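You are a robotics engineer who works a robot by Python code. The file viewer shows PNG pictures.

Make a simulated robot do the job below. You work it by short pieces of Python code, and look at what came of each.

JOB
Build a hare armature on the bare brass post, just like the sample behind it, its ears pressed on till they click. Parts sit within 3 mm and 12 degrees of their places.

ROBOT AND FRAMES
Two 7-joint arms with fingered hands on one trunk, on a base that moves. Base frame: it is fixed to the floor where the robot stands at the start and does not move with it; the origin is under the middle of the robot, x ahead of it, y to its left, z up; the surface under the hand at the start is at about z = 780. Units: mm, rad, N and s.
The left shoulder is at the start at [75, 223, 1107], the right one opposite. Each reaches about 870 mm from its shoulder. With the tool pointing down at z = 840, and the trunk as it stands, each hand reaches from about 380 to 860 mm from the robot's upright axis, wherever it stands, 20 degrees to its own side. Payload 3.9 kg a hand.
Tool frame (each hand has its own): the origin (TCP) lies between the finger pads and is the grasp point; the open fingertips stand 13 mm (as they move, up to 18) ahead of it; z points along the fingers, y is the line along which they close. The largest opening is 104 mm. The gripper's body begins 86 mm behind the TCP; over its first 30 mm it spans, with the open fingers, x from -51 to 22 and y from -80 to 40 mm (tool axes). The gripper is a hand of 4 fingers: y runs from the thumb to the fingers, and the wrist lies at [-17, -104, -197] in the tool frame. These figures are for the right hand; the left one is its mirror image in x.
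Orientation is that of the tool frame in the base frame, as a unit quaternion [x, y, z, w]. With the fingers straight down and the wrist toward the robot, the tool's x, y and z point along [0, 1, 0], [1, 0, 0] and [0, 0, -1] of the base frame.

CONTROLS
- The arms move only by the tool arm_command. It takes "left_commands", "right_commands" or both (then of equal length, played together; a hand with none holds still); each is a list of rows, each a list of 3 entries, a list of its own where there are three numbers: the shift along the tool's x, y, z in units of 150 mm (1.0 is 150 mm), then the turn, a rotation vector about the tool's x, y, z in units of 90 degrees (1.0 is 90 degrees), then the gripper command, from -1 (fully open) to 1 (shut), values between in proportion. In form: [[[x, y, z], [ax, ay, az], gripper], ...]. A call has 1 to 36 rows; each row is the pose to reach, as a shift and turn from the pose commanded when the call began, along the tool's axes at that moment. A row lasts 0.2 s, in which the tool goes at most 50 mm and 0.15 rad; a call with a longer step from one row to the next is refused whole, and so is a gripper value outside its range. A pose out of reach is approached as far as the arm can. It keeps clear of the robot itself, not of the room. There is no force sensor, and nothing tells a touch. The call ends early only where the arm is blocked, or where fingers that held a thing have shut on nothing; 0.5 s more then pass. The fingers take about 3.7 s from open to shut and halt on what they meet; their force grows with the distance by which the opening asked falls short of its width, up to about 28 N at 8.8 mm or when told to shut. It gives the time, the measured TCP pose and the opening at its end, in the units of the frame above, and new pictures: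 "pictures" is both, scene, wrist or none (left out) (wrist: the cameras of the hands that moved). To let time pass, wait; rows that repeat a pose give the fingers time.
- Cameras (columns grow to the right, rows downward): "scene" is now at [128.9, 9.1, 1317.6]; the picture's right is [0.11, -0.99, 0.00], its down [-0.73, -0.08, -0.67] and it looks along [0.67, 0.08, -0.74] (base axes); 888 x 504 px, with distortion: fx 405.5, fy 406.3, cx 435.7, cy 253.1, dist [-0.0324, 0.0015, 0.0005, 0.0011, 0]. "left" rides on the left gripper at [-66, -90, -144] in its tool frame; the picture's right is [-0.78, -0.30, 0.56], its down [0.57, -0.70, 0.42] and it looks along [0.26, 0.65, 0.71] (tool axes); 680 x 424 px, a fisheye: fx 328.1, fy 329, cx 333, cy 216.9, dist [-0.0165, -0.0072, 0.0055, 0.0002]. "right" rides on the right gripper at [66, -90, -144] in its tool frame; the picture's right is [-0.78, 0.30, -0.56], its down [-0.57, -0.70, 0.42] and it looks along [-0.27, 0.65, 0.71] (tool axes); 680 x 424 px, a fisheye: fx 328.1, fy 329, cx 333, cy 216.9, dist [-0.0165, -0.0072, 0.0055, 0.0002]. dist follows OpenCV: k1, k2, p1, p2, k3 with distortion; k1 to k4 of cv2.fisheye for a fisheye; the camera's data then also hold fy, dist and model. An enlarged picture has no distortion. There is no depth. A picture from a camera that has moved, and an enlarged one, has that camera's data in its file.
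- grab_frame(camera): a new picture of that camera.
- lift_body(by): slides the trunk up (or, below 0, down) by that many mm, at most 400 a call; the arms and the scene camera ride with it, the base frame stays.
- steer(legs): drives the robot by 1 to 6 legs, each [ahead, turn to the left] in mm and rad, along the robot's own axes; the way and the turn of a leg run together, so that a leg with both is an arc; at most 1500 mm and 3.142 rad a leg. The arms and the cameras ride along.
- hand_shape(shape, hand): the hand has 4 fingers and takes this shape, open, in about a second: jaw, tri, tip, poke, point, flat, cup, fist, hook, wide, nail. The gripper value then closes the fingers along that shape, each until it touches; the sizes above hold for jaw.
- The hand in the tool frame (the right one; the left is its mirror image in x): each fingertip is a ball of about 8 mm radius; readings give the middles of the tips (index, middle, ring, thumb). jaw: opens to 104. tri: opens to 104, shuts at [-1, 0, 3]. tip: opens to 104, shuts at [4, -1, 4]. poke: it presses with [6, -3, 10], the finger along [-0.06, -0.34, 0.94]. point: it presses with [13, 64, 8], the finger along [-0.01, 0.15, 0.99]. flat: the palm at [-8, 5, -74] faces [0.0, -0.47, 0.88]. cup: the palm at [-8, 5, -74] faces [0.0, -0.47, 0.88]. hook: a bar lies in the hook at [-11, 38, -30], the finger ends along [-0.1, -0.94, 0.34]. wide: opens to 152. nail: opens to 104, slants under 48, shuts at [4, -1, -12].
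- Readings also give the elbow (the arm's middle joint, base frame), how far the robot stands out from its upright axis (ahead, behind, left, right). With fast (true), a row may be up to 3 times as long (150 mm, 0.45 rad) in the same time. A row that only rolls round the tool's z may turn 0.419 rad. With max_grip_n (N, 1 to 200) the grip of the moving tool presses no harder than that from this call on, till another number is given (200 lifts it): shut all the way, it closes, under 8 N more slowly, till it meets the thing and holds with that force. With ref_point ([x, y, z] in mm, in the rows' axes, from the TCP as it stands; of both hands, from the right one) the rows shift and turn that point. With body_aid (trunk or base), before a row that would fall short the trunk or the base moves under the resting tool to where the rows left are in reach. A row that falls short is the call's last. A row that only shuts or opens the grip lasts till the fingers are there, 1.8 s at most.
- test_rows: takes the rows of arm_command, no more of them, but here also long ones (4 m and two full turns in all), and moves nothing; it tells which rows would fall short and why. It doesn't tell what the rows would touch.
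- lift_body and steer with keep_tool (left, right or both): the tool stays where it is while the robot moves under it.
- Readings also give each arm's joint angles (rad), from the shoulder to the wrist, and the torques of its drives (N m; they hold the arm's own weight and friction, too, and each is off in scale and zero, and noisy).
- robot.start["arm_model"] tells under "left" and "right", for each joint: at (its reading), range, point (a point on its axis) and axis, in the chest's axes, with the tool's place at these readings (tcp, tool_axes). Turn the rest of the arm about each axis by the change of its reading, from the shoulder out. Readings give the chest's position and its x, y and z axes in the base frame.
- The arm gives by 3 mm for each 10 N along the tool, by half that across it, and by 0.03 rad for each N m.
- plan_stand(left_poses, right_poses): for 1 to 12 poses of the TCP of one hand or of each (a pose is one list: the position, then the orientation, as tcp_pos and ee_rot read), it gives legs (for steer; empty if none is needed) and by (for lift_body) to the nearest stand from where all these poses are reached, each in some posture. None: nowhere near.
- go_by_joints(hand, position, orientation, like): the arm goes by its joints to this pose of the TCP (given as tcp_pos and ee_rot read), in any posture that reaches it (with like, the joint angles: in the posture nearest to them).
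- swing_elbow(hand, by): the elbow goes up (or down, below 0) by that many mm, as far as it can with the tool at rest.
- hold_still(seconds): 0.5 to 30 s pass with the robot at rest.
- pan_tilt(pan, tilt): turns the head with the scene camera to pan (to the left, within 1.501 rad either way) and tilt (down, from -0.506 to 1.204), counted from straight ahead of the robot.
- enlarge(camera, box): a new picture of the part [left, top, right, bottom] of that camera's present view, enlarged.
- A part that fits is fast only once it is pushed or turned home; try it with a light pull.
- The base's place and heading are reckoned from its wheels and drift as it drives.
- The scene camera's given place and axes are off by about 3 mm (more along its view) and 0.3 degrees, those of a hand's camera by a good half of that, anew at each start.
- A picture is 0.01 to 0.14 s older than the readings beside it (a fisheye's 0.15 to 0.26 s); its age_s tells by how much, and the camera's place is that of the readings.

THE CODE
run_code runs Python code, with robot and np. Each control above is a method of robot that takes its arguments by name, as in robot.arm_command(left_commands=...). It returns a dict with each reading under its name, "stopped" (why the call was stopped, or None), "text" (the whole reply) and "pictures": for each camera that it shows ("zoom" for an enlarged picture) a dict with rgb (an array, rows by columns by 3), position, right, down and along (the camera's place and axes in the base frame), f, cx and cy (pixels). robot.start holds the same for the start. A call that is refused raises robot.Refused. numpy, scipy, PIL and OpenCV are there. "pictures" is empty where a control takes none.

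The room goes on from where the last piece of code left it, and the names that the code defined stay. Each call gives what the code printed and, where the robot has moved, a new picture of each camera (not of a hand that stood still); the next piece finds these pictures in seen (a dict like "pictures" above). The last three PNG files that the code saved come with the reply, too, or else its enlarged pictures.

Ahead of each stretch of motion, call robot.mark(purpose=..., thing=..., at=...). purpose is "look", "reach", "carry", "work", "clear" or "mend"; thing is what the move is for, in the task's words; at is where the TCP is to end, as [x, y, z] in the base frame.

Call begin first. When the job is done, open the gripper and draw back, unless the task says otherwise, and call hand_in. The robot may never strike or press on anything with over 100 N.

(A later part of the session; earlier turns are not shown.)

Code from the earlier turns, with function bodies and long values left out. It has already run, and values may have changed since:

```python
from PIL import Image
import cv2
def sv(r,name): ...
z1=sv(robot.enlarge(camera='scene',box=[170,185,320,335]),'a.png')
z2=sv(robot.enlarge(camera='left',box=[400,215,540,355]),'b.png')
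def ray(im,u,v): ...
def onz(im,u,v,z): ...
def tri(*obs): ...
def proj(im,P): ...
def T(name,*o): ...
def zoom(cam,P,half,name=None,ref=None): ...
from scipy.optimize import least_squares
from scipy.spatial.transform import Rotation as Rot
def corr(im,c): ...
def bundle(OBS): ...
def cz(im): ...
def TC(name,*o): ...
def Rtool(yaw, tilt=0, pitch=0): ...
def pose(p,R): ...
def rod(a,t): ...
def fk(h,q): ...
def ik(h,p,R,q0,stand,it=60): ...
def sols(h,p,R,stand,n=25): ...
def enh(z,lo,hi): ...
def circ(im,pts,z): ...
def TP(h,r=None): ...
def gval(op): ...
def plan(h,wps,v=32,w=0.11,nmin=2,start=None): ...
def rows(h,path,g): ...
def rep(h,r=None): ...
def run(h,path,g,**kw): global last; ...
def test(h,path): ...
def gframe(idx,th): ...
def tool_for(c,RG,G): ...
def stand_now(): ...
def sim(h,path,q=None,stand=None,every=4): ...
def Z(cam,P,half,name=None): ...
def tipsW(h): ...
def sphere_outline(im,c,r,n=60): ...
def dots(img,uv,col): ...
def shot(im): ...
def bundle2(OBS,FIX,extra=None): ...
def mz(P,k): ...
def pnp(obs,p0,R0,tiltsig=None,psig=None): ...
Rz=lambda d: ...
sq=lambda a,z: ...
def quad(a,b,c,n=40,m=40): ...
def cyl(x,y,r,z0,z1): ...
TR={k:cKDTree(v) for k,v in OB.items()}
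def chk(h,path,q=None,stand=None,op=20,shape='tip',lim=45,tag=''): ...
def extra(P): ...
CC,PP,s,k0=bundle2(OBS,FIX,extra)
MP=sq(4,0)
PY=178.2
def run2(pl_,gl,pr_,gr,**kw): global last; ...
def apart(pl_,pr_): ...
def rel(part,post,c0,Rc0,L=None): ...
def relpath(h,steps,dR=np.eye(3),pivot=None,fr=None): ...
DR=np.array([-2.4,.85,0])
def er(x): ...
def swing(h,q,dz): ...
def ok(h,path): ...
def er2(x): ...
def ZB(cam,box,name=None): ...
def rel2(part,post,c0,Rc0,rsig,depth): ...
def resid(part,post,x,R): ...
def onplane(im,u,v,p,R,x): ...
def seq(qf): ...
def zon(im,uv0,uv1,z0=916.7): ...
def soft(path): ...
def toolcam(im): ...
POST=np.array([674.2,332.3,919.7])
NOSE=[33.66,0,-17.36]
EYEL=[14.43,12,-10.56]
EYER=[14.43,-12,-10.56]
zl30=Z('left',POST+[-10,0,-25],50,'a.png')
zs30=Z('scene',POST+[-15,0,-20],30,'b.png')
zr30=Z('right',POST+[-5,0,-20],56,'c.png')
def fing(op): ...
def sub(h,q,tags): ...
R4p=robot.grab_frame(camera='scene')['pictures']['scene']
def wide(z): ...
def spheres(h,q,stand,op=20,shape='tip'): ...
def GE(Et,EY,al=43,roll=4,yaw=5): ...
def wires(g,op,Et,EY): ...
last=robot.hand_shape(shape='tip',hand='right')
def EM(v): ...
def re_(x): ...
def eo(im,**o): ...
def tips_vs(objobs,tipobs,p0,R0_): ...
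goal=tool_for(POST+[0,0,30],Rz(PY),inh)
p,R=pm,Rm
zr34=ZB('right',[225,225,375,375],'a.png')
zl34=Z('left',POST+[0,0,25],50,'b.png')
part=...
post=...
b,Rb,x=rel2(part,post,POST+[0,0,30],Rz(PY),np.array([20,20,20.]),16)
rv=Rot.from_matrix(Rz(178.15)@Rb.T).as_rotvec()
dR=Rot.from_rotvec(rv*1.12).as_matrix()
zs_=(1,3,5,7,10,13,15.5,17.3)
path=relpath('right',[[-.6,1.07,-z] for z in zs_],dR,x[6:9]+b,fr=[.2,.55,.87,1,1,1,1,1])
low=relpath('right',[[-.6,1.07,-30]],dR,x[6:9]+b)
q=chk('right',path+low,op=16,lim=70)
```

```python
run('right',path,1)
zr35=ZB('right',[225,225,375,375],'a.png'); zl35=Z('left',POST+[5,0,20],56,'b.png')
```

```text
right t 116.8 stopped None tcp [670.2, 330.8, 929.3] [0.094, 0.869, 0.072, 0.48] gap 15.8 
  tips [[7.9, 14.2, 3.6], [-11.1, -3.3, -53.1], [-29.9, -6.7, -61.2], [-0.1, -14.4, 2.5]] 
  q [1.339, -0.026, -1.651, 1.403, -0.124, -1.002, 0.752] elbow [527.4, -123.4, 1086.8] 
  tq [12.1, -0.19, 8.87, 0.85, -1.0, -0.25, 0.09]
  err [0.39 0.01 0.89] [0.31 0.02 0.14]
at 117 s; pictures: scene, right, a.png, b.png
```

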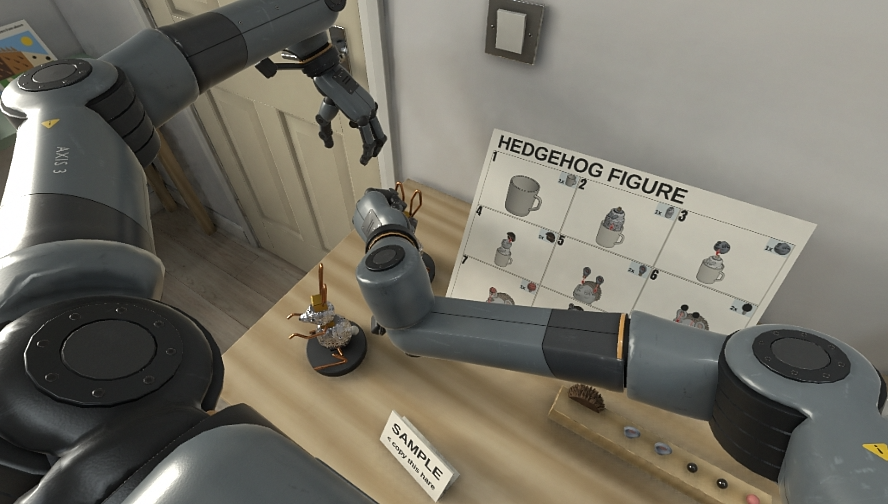

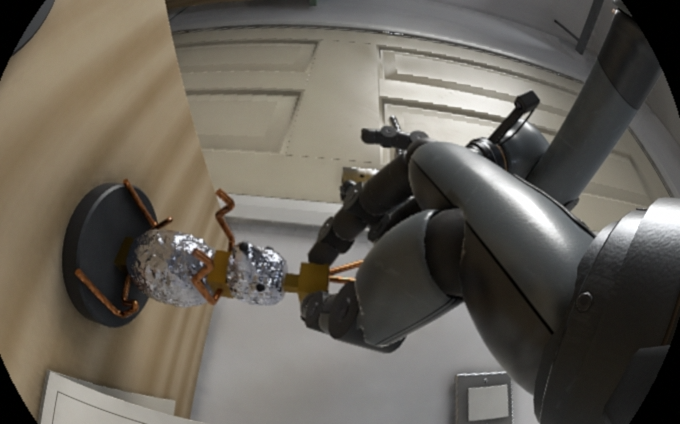

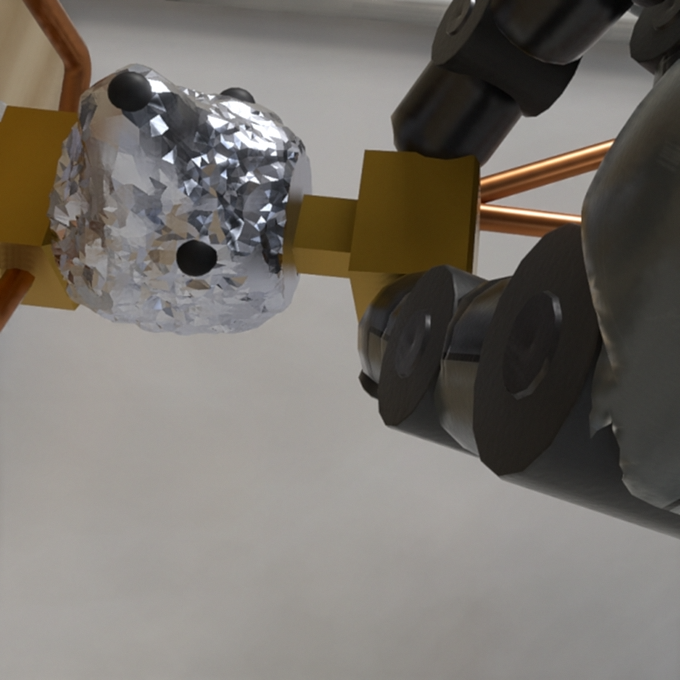

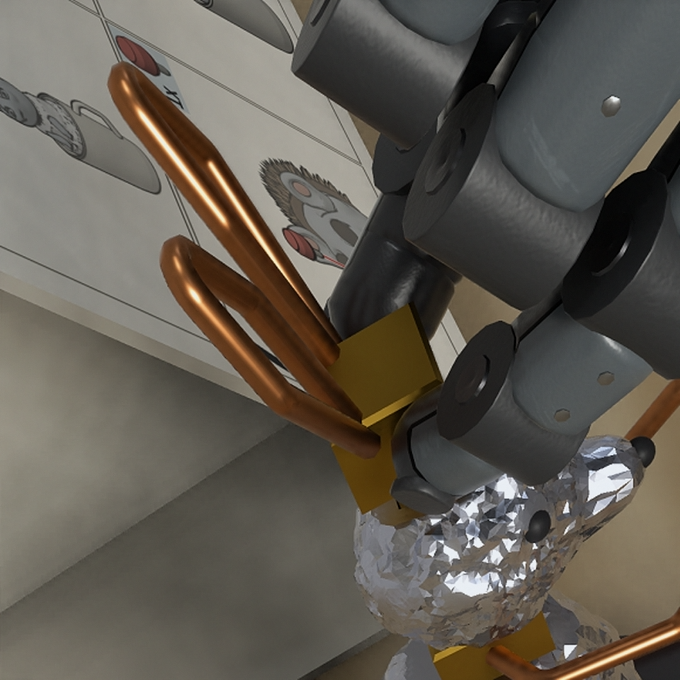

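```python
hp=[(zl30,[NOSE,EYER],[(449,348),(346,422)]),(zs30,[NOSE,EYEL],[(401,349),(505,286)]),(zr30,[NOSE,EYEL],[(174,200),(246,348)])]
pp_=[(zl30,MP,[(192,367),(180,328),(226,303),(239,342)]),(zs30,MP,[(490,128),(522,143),(498,167),(465,152)]),(zr30,MP,[(481,346),(454,386),(423,338),(450,299)])]
bH,RHd,xH=rel2(hp,pp_,POST+[0,0,-12],Rz(PY),np.array([3,3,3.]),30)
HP=lambda v:(xH[:3]+RHd@v-xH[6:9])@Rz(xH[9])
part=[eo(zr35,bfr=(364,150),tfr=(474,155),bfl=(349,269)),eo(zl35,tfl=(410,304),tfr=(442,380),tbr=(364,425),bbr=(361,514),bbl=(330,440),Ro=(288,404),Rt=(180,255),Lt=(127,80))]
post=[(zr35,[[4,-4,-8.8],[4,4,-8.8],HP(NOSE),HP(EYEL)],[(302,195),(294,248),(129,91),(197,258)]),(zl35,[HP(NOSE),HP(EYER)],[(642,452),(538,526)])]
b,Rb,x=rel2(part,post,POST+[0,0,13],Rz(PY),np.array([20,20,20.]),16); resid(part,post,x,Rb)
```

```text
top [-1.16 -0.1  -7.6 ] bottom [  1.18  -0.25 -37.51] sd [0.27 0.83 0.44] yaw 178.00 post yaw 177.94 lean [-4.46  0.29] sd [1.31 0.89 0.97] post [674.69 331.75 916.37] rms 0.66
top [-0.42  1.08 15.45] bottom [-0.03  0.61 -0.54] sd [0.21 0.24 0.2 ] yaw 181.18 post yaw 177.73 lean [-1.4   1.68] sd [0.27 0.22 0.35] post [674.63 331.54 915.82] rms 3.12
left [-0.42  0.75 -2.28] [ 0.03 -0.03 -0.03]
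right [ 2.68 -1.78 -0.89] [0.04 0.1  0.02]
part right [ 0.19 -0.04 -0.1   0.17  0.11  0.18]
part left [ 0.27 -0.31  0.69  0.04 -3.89  3.01  1.15 -0.56  1.29 -0.9   0.68 -0.45  0.7  -0.57 -0.58 -0.01]
post right [ 0.37 -0.09  0.04 -0.22 -0.15 -0.09 -0.38  0.01]
post left [-0.37 -0.18  0.06 -0.03]
at 117 s; pictures: none, as the robot has not moved
```

```python
part[1]=eo(zl35,tfl=(410,304),tfr=(442,380),bbr=(361,514),Ro=(288,404),Rt=(180,255),Lt=(127,80))
b,Rb,x=rel2(part,post,POST+[0,0,13],Rz(PY),np.array([20,20,20.]),16); resid(part,post,x,Rb)
```

```text
top [ 0.05  1.22 15.4 ] bottom [ 0.52  0.67 -0.58] sd [0.23 0.25 0.21] yaw 179.97 post yaw 177.74 lean [-1.71  1.96] sd [0.3  0.25 0.39] post [674.93 331.22 915.11] rms 0.92
left [-0.35  0.55 -1.2 ] [ 0.01 -0.03 -0.04]
right [ 1.94 -1.41 -0.61] [0.03 0.08 0.02]
part right [ 0.16  0.07 -0.17  0.17  0.14  0.09]
part left [ 0.1   0.08  0.2   0.72  0.43 -0.23 -0.08  0.11  0.17 -0.19 -0.54 -0.26]
post right [ 0.4  -0.09  0.07 -0.22 -0.16 -0.1  -0.38  0.02]
post left [-0.36 -0.19  0.06 -0.02]
at 117 s; pictures: none, as the robot has not moved
```

```python
robot.mark(purpose='work',thing='ears',at=[670,330,919])
path=relpath('right',[[-.3,-.6,-z] for z in (.8,2.3,3.8,4.8,5)])
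run('right',path,1,max_grip_n=14)
zr36=ZB('right',[225,225,375,375],'a.png'); zl36=Z('left',POST+[5,0,20],56,'b.png')
```

```text
right t 117.9 stopped None tcp [670.3, 330.8, 924.2] [0.094, 0.869, 0.072, 0.48] gap 15.6 
  tips [[7.9, 14.2, 3.6], [-11.1, -2.5, -56.9], [-30.8, -3.7, -64.2], [-0.5, -15.4, 1.8]] 
  q [1.363, -0.028, -1.679, 1.4, -0.115, -1.002, 0.791] elbow [530.1, -116.4, 1091.8] 
  tq [12.51, 0.74, 8.62, 1.18, -0.8, -0.26, 0.06]
  err [ 0.4  0.6 -0.1] [0. 0. 0.]
at 118 s; pictures: scene, right, a.png, b.png
```

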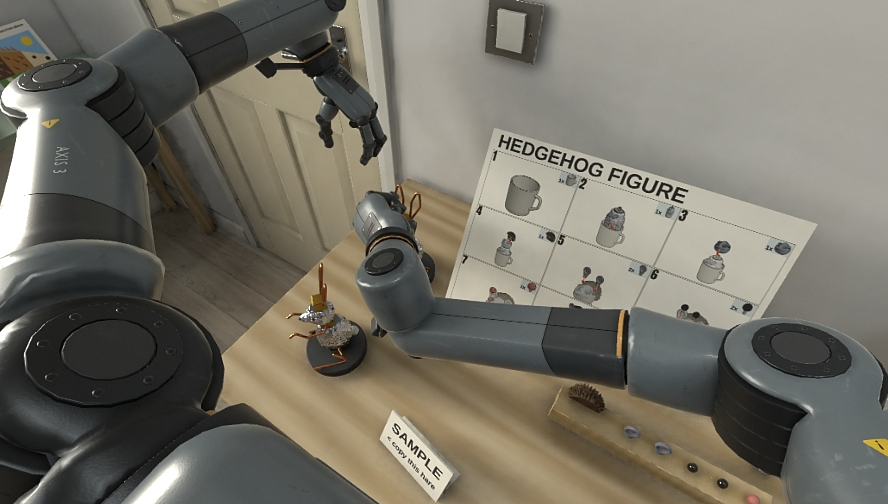

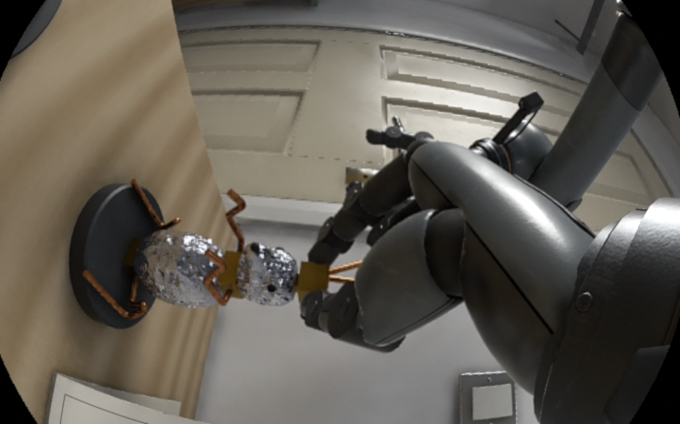

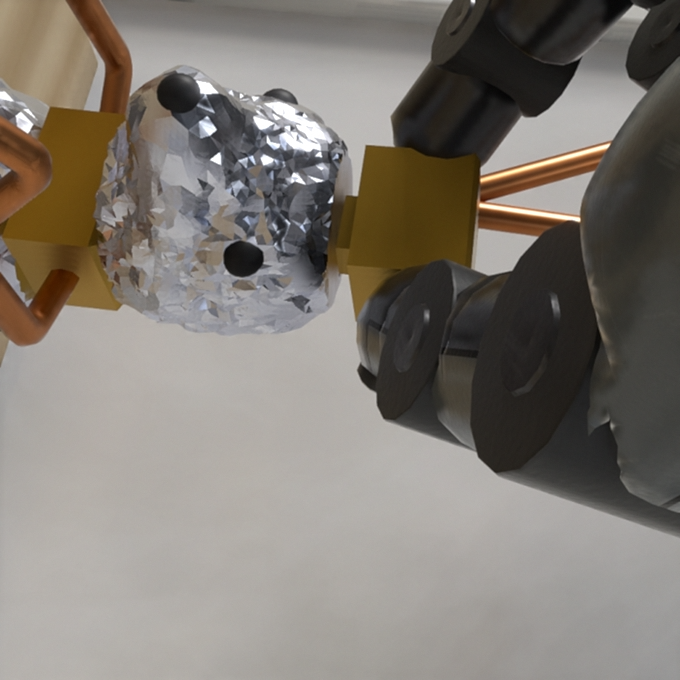

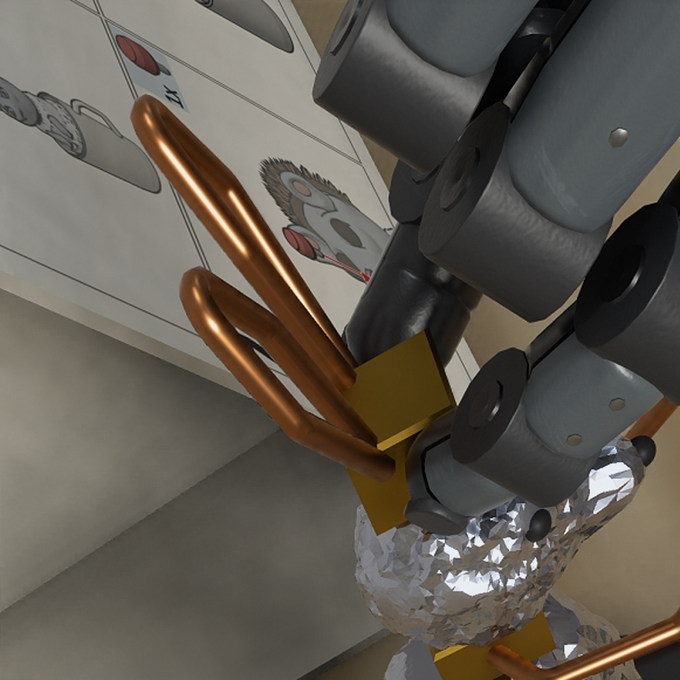

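```python
tq0=np.array(last['right_joint torques'])
def force(h='right'):
    pp,RR,pts,ax=fk(h,np.array(last[h+'_joint angles'])); J=np.cross(ax,pp-pts)/1000; w=1/np.array([.5,.5,.4,.4,.12,.12,.06])
    F=np.linalg.lstsq(J*w[:,None],(np.array(last[h+'_joint torques'])-tq0)*w,rcond=None)[0]; print('  force by hand',F); return F
path=relpath('right',[[0,0,-z] for z in (1.5,3,4.3,5,5)])
run('right',path,1,max_grip_n=20); force()
zr37=ZB('right',[225,225,375,375],'a.png'); zl37=Z('left',POST+[5,0,20],56,'b.png')
```

```text
right t 119.1 stopped None tcp [667.8, 329.8, 919.1] [0.095, 0.869, 0.073, 0.48] gap 14.4 
  tips [[7.9, 14.2, 3.6], [-11.1, -2.5, -56.9], [-30.8, -3.7, -64.2], [-1.0, -13.1, 2.3]] 
  q [1.354, -0.03, -1.684, 1.396, -0.131, -1.0, 0.799] elbow [526.6, -121.9, 1086.9] 
  tq [9.71, -0.27, 6.24, 1.62, -0.08, 0.16, 0.2]
  err [-2.5 -1.  -0.1] [ 0.15 -0.   -0.04]
  force by hand [-1.95 -0.65 -4.65]
at 119 s; pictures: scene, right, a.png, b.png
```

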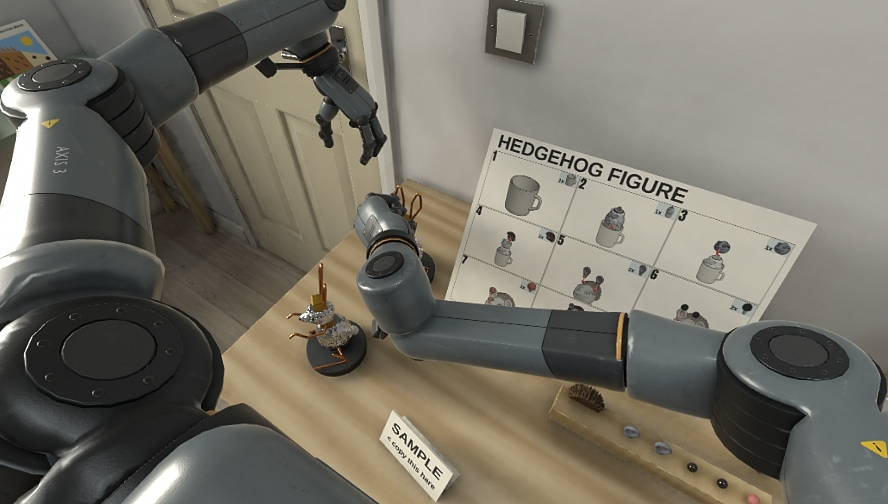

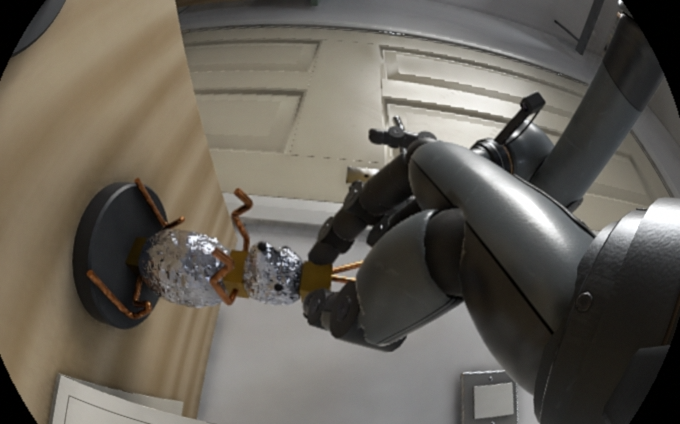

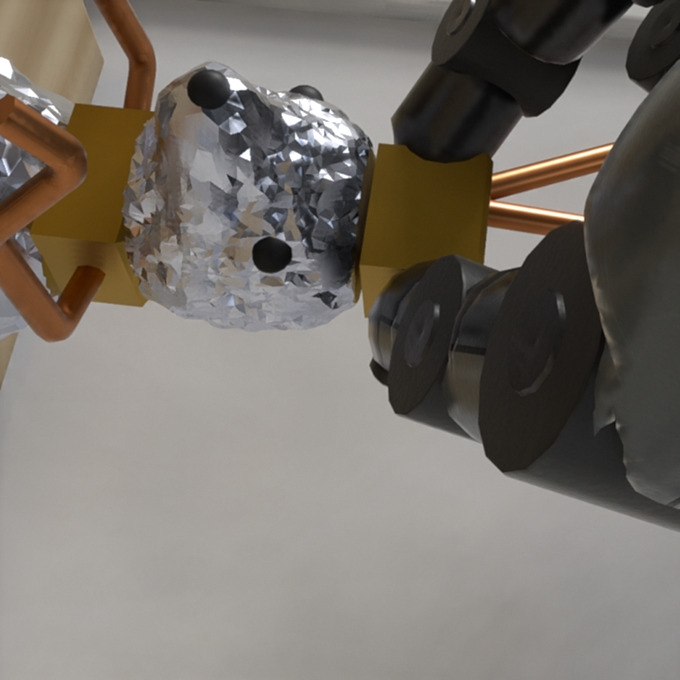

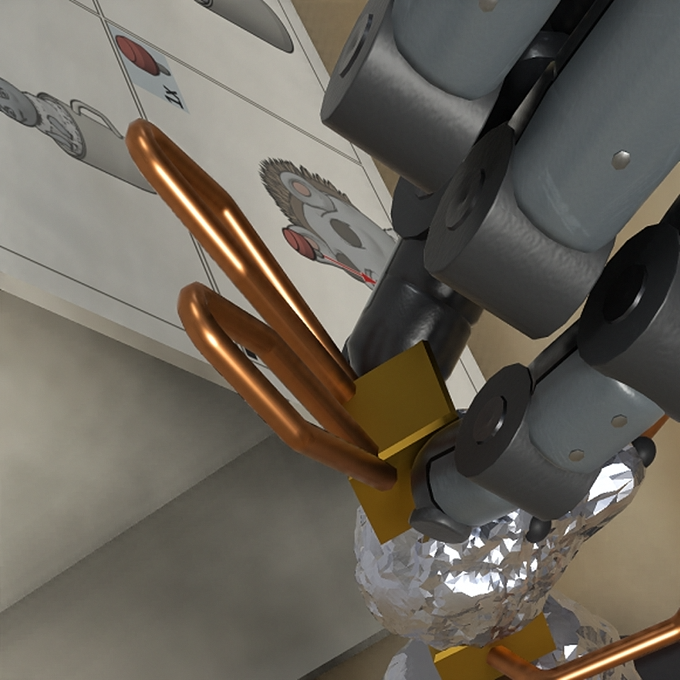

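```python
robot.mark(purpose='work',thing='ears',at=[669,330,925])
path=relpath('right',[[0,0,z] for z in (1.5,3,4.5,5.7,6)])
run('right',path,1,max_grip_n=4); force()
zr38=ZB('right',[225,225,375,375],'a.png'); zl38=Z('left',POST+[5,0,20],56,'b.png')
```

```text
right t 120.6 stopped None tcp [669.7, 330.7, 924.4] [0.093, 0.87, 0.071, 0.479] gap 15.9 
  tips [[7.9, 14.2, 3.6], [-10.9, -3.1, -56.0], [-30.8, -4.9, -63.3], [0.8, -15.6, 3.1]] 
  q [1.36, -0.024, -1.677, 1.407, -0.119, -1.004, 0.787] elbow [527.7, -121.6, 1089.3] 
  tq [13.2, -0.3, 9.61, 1.41, -1.31, -0.39, 0.09]
  err [ 1.9  0.9 -0.7] [-0.31  0.16  0.11]
  force by hand [-1.09 -0.27  2.67]
at 121 s; pictures: scene, a.png, b.png
```

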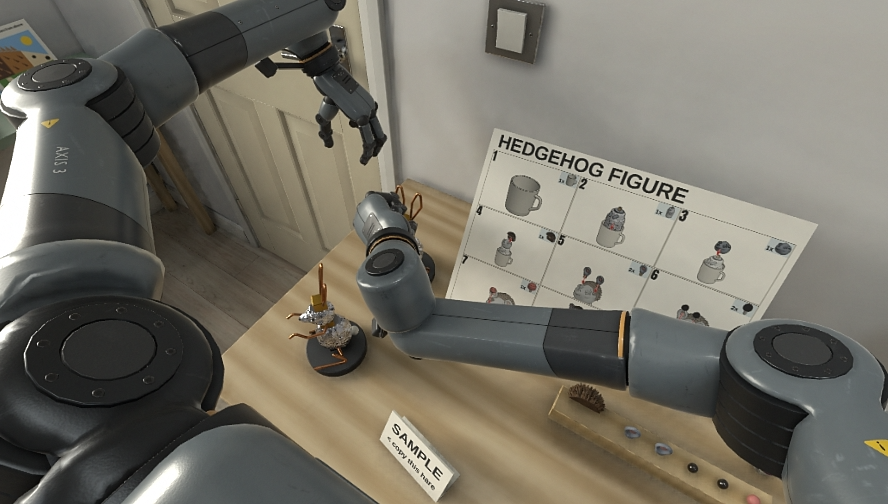

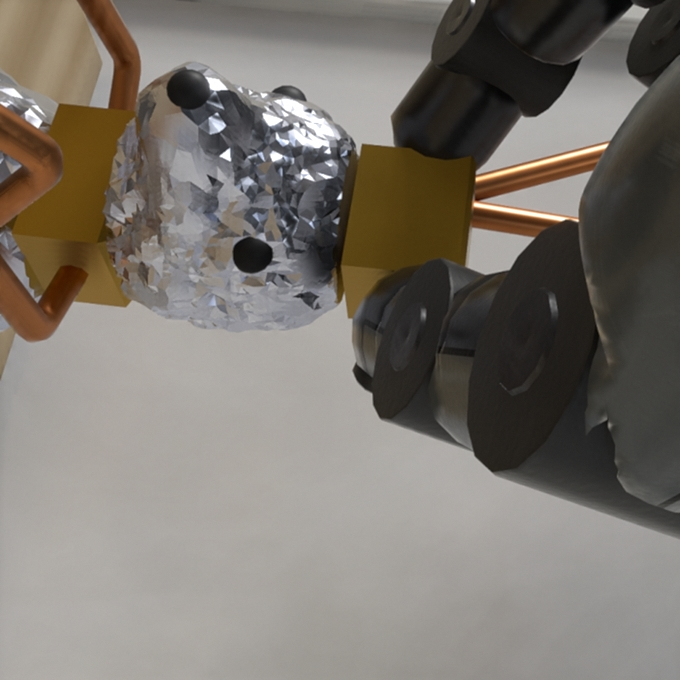

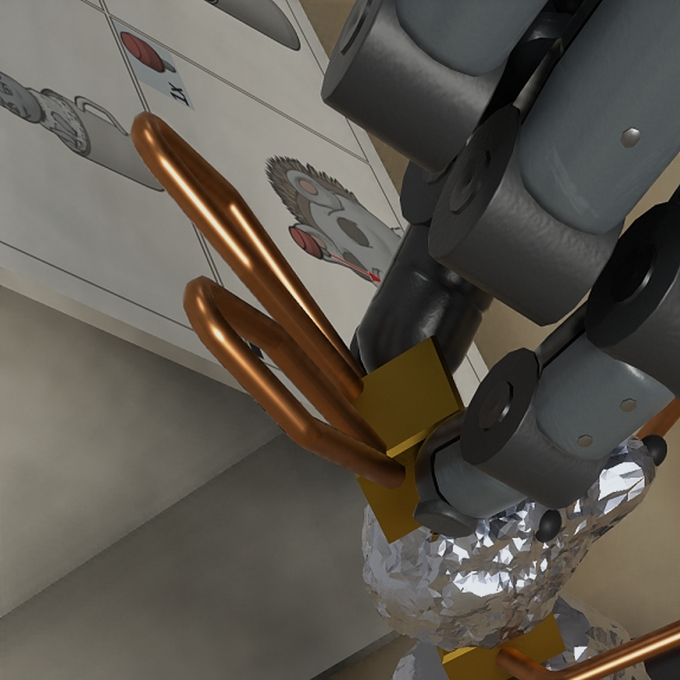

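```python
path=relpath('right',[[0,0,z] for z in (1.2,2.2,2.5)])
run('right',path,1); force()
zr39=ZB('right',[225,225,375,375],'a.png'); zl39=Z('left',POST+[5,0,20],56,'b.png')
```

```text
right t 121.4 stopped None tcp [669.3, 331.7, 926.5] [0.094, 0.87, 0.071, 0.479] gap 15.9 
  tips [[7.9, 14.2, 3.6], [-11.2, -3.2, -54.0], [-30.0, -4.6, -62.0], [0.8, -15.6, 3.1]] 
  q [1.361, -0.023, -1.672, 1.414, -0.113, -1.009, 0.78] elbow [530.0, -118.7, 1091.8] 
  tq [13.34, 0.9, 10.21, 1.64, -1.36, -0.44, 0.0]
  err [-0.4  1.  -0.4] [ 0.05  0.01 -0.1 ]
  force by hand [-0.7  -0.72  3.39]
at 121 s; pictures: scene, a.png, b.png
```

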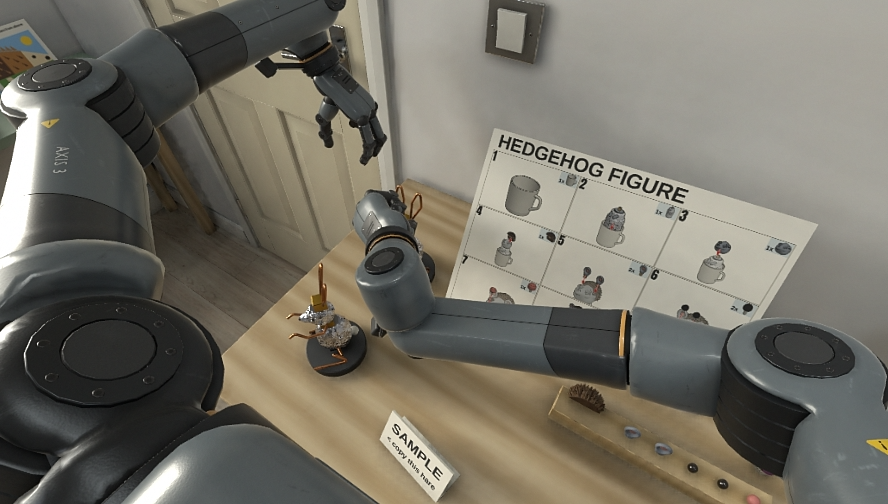

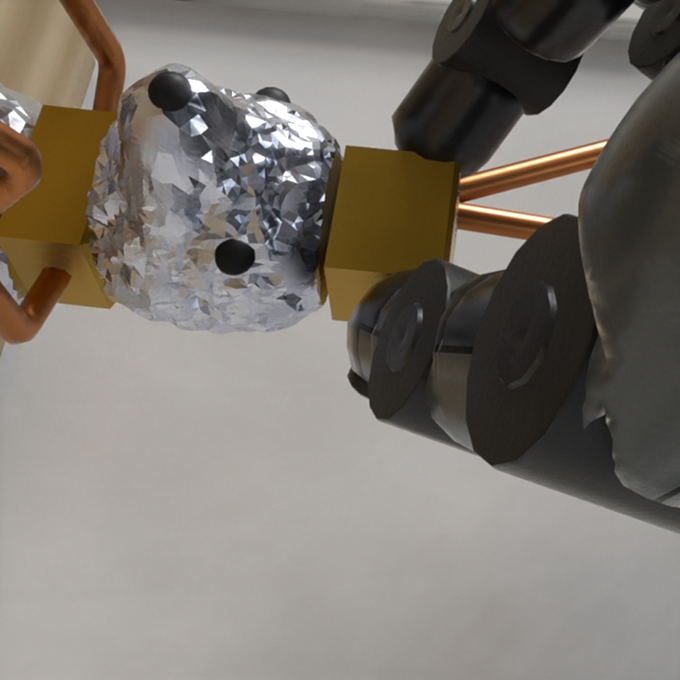

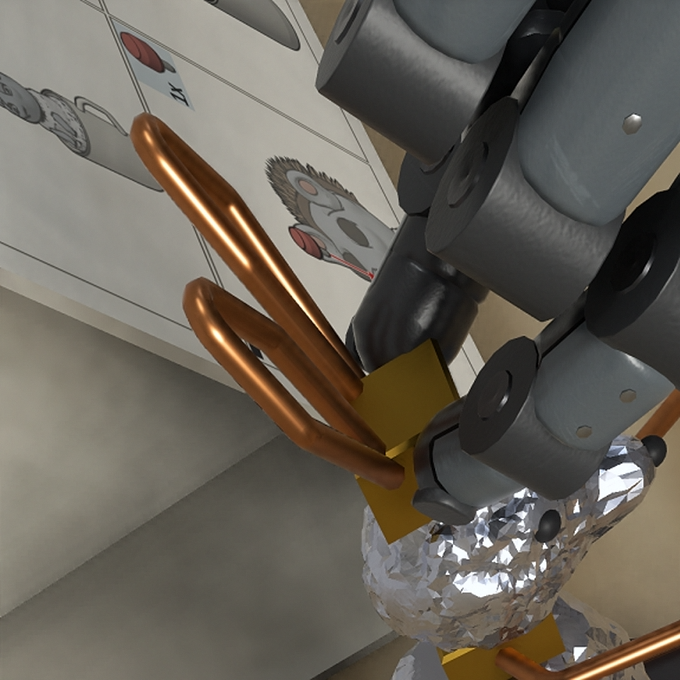

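```python
p,R=TP('right'); capT=np.array([674.3,332,924.2]); TR.pop('ears')
Rend=Rtool(95,-35)
path=[(p,R)]+soft(plan('right',[(p+[-9,-1,22],R),(p+[-22,-10,70],R),([600,170,1020],Rtool(88,-52))],v=26))
print([wires(g_,34,capT,PY) for g_ in path[:6]])
chk('right',path,op=36,lim=60); assert ok('right',path)
robot.mark(purpose='clear',thing='ears',at=[600,170,1020])
run('right',path,[gval(36)]*5+[-1]*(len(path)-5))
print(last['right_finger_gap'])
zs40=Z('scene',[668,332,880],42,'a.png'); zl40=Z('left',[668,332,890],70,'b.png'); zr40=Z('right',[668,332,890],80,'c.png')
```

```text
[{'i': 7.1, 't': 7.5, 'm': 21.2, 'r': 20.9}, {'i': 7.9, 't': 7.7, 'm': 24.7, 'r': 24.5}, {'i': 14.3, 't': 12.8, 'm': 34.5, 'r': 37.3}, {'i': 24.7, 't': 22.7, 'm': 47.6, 'r': 56.4}, {'i': 35.9, 't': 35.6, 'm': 65.5, 'r': 77.7}, {'i': 52.3, 't': 56.7, 'm': 81.3, 'r': 92.0}]
 n 14 err 0.000 margin (np.float64(0.23), 4, 13) q [ 1.43  0.53 -1.5   2.28  0.28 -1.28  0.45] elb [ 557. -262. 1157.] wr [ 452.   71. 1154.] {'sample': (31, 'flange', 0), 'hare': (4, 'thumb', 0)}
right t 125.4 stopped None tcp [599.6, 169.7, 1021.3] [0.014, 0.898, -0.007, 0.44] gap 99.5 
  tips [[12.1, 58.2, 2.4], [-11.5, -2.6, -45.9], [-29.1, -7.4, -53.5], [-0.7, -60.1, 0.6]] 
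  q [1.429, 0.527, -1.503, 2.279, 0.271, -1.278, 0.447] elbow [556.0, -262.5, 1157.2] 
  tq [11.34, 1.38, 8.36, 1.49, -1.13, -0.06, 0.13]
  err [-0.4 -0.3  1.3] [-0.02 -0.21  0.21]
99.5
at 125 s; pictures: scene, right, a.png, b.png, c.png
```

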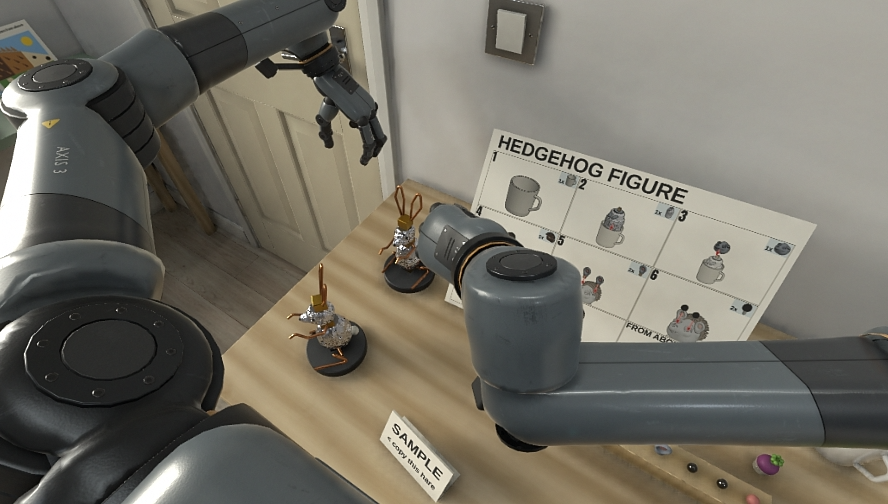

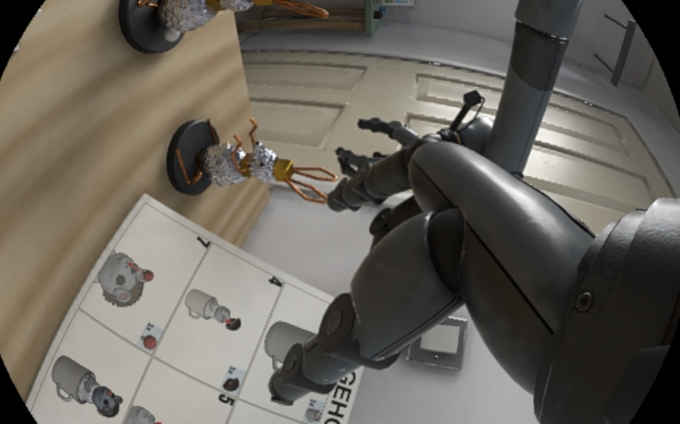

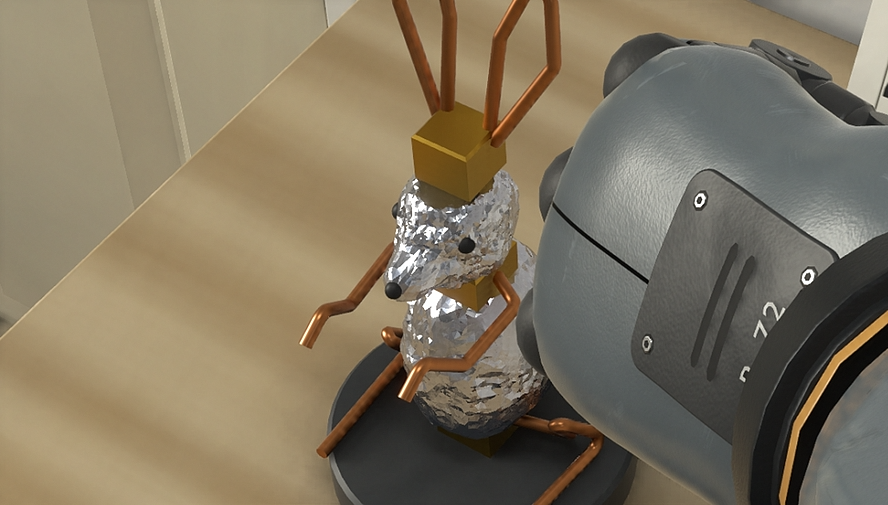

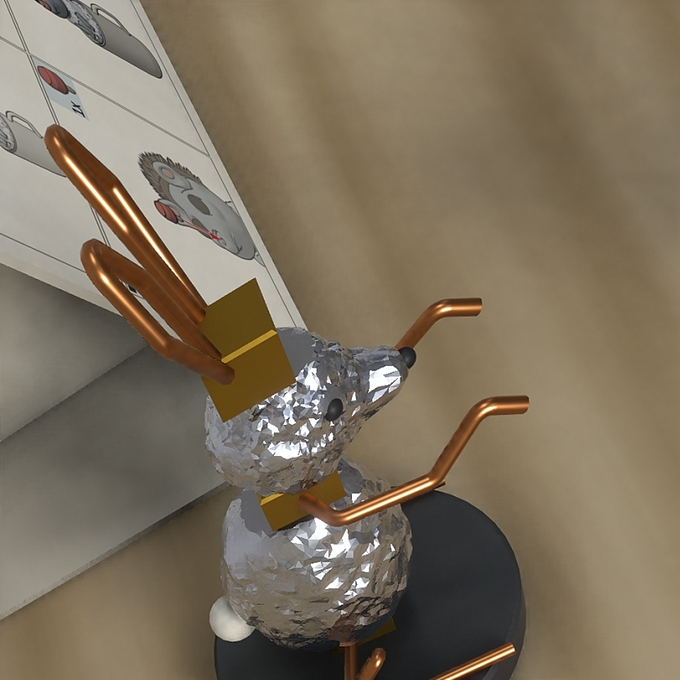

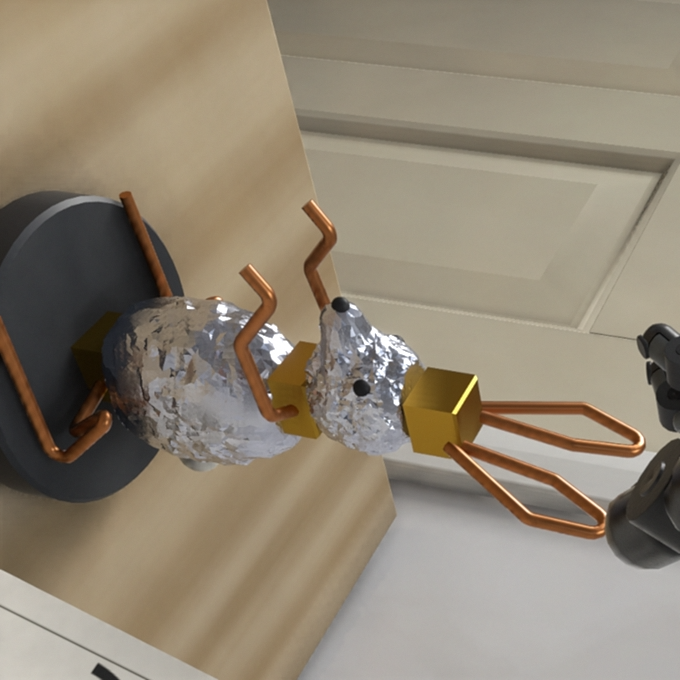

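```python
N={}
N['toe']=TC('toe R',(zs40,322,453),(zl40,513,649),(zr40,124,194))
N['pawR']=TC('paw R',(zs40,306,345),(zl40,528,404),(zr40,308,204)); N['pawL']=TC('paw L',(zs40,404,399),(zl40,481,306),(zr40,245,268))
N['nose']=TC('nose',(zs40,393,290),(zl40,406,357),(zr40,340,304))
N['capR']=TC('cap fr',(zs40,412,139),(zl40,277,333),(zr40,475,373)); N['capL']=TC('cap fl',(zs40,466,162),(zl40,255,278),(zr40,452,414))
Sm=dict(toe=TC('S toe',(z1,378,359),(z2,190,448)),pawR=TC('',(z1,290,294),(z2,157,475)),pawL=TC('',(z1,322,341),(z2,297,512)),nose=TC('',(z1,336,272),(z2,221,403)),capR=TC('',(z1,354,177),(z2,162,263)),capL=TC('',(z1,372,199),(z2,238,272)))
A=np.array([Sm[k] for k in N]);Bn=np.array([N[k] for k in N])
f_=least_squares(lambda v:((A-A.mean(0))@Rz(v[0]).T+v[1:]-Bn).ravel(),[39,*Bn.mean(0)]); print('turn',f_.x[0]); 
for k,e_ in zip(N,f_.fun.reshape(-1,3)): print(k,e_)
Sf=robot.grab_frame(camera='scene')['pictures']['scene']
Image.fromarray(np.clip(np.abs(cv2.GaussianBlur(Sf['rgb'],(0,0),1).astype(int)-cv2.GaussianBlur(R4p['rgb'],(0,0),1)).max(2)*4,0,255).astype(np.uint8)).save('a.png')
Sf['cam']='scene'; zz_=Z('scene',[483,344,880],50); img=zz_['rgb'].copy(); dots(img,proj(cz(zz_),A+DR),(0,255,0)); Image.fromarray(img).save('b.png')
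print('card corner',proj(cz(Sf),PP['card corner']+DR))
```

```text
toe R [639.24 366.34 795.59] [1.64, 2.07, 2.69]
paw R [622.48 350.24 872.61] [1.31, 2.58, 2.93]
paw L [621.3  316.09 871.94] [1.58, 2.31, 2.99]
nose [642.22 332.81 886.55] [1.76, 1.73, 2.69]
cap fr [666.42 340.5  920.51] [1.49, 1.41, 2.35]
cap fl [666.56 322.55 920.74] [1.91, 1.68, 2.92]
S toe [477.45 392.54 799.56] [0.38, 0.38]
 [455.63 390.8  874.9 ] [0.65, 0.65]
 [433.5  365.15 874.43] [0.64, 0.64]
 [459.14 365.43 888.96] [0.28, 0.28]
 [483.73 355.84 921.95] [0.37, 0.37]
 [472.59 342.4  922.13] [0.25, 0.25]
turn 38.41817982488918
toe [-0.22 -1.01  1.64]
pawR [ 0.51  0.17 -0.05]
pawL [0.29 0.47 0.16]
nose [-0.71 -0.1   0.08]
capR [ 0.32 -0.02 -0.89]
capL [-0.19  0.48 -0.94]
card corner [[444.35 300.34]]
at 125 s; pictures: a.png, b.png
```

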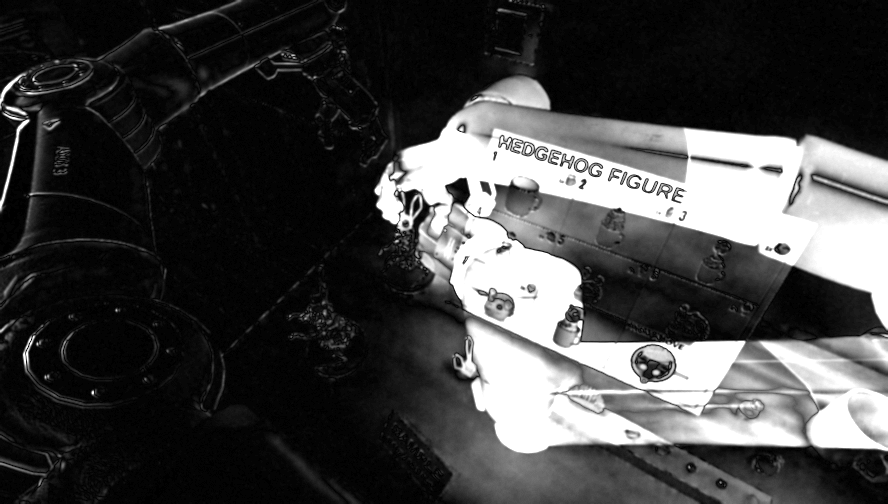

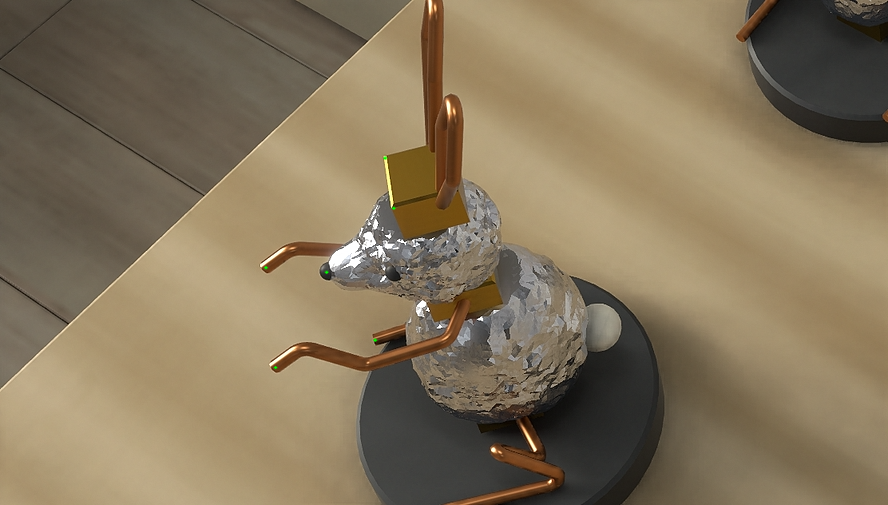

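```python
r = robot.grab_frame(camera="scene")
from PIL import Image
Image.fromarray(r["pictures"]["scene"]["rgb"]).save("final_scene.png")
print(r["text"][:1500])
```

```text
taken
at 125 s; pictures: final_scene.png
```

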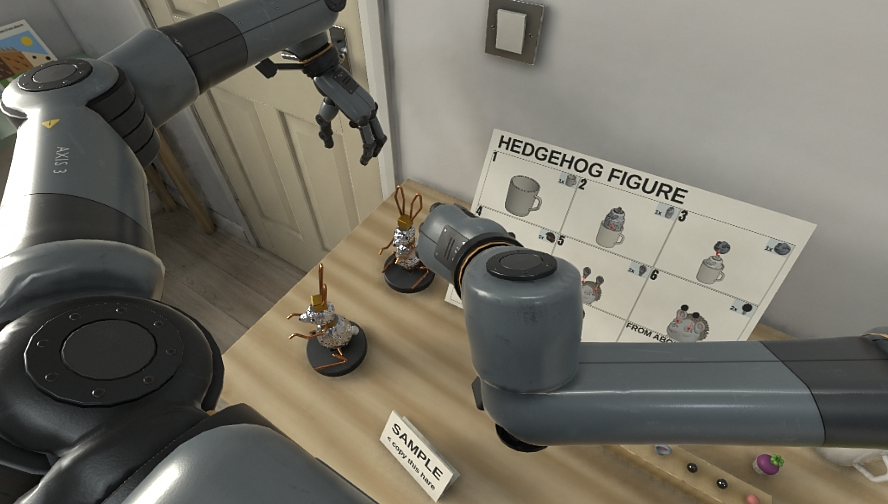

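```python
p = r["pictures"]["scene"]
d = np.array([674,332,800.]) - np.array(p["position"])
print(p["cx"]+p["f"]*d@np.array(p["right"])/(d@np.array(p["along"])), p["cy"]+p["f"]*d@np.array(p["down"])/(d@np.array(p["along"])))
z = robot.enlarge(camera="scene", box=[240,170,480,390])
Image.fromarray(z["pictures"]["zoom"]["rgb"]).save("final_zoom.png")
```

```text
407.8292354948692 266.34531336400744
at 125 s; pictures: final_zoom.png
```

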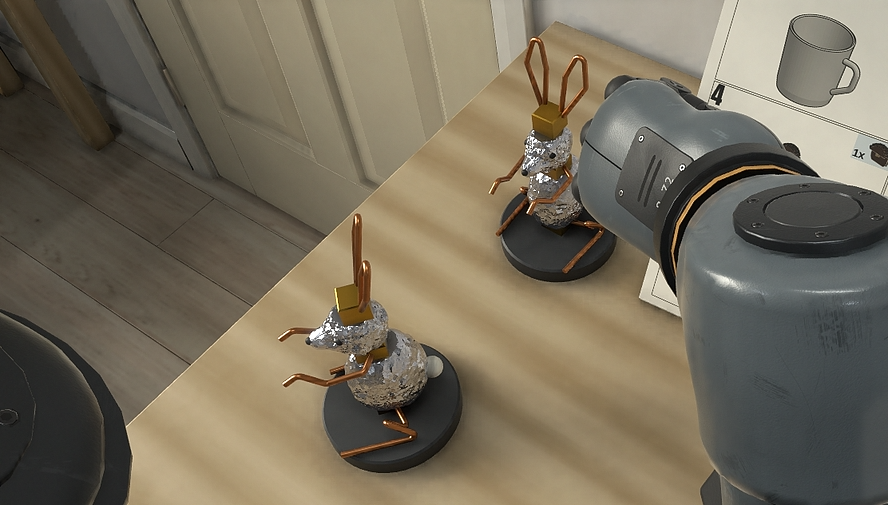

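Request:
hand_in()

```text
Handed in.
```

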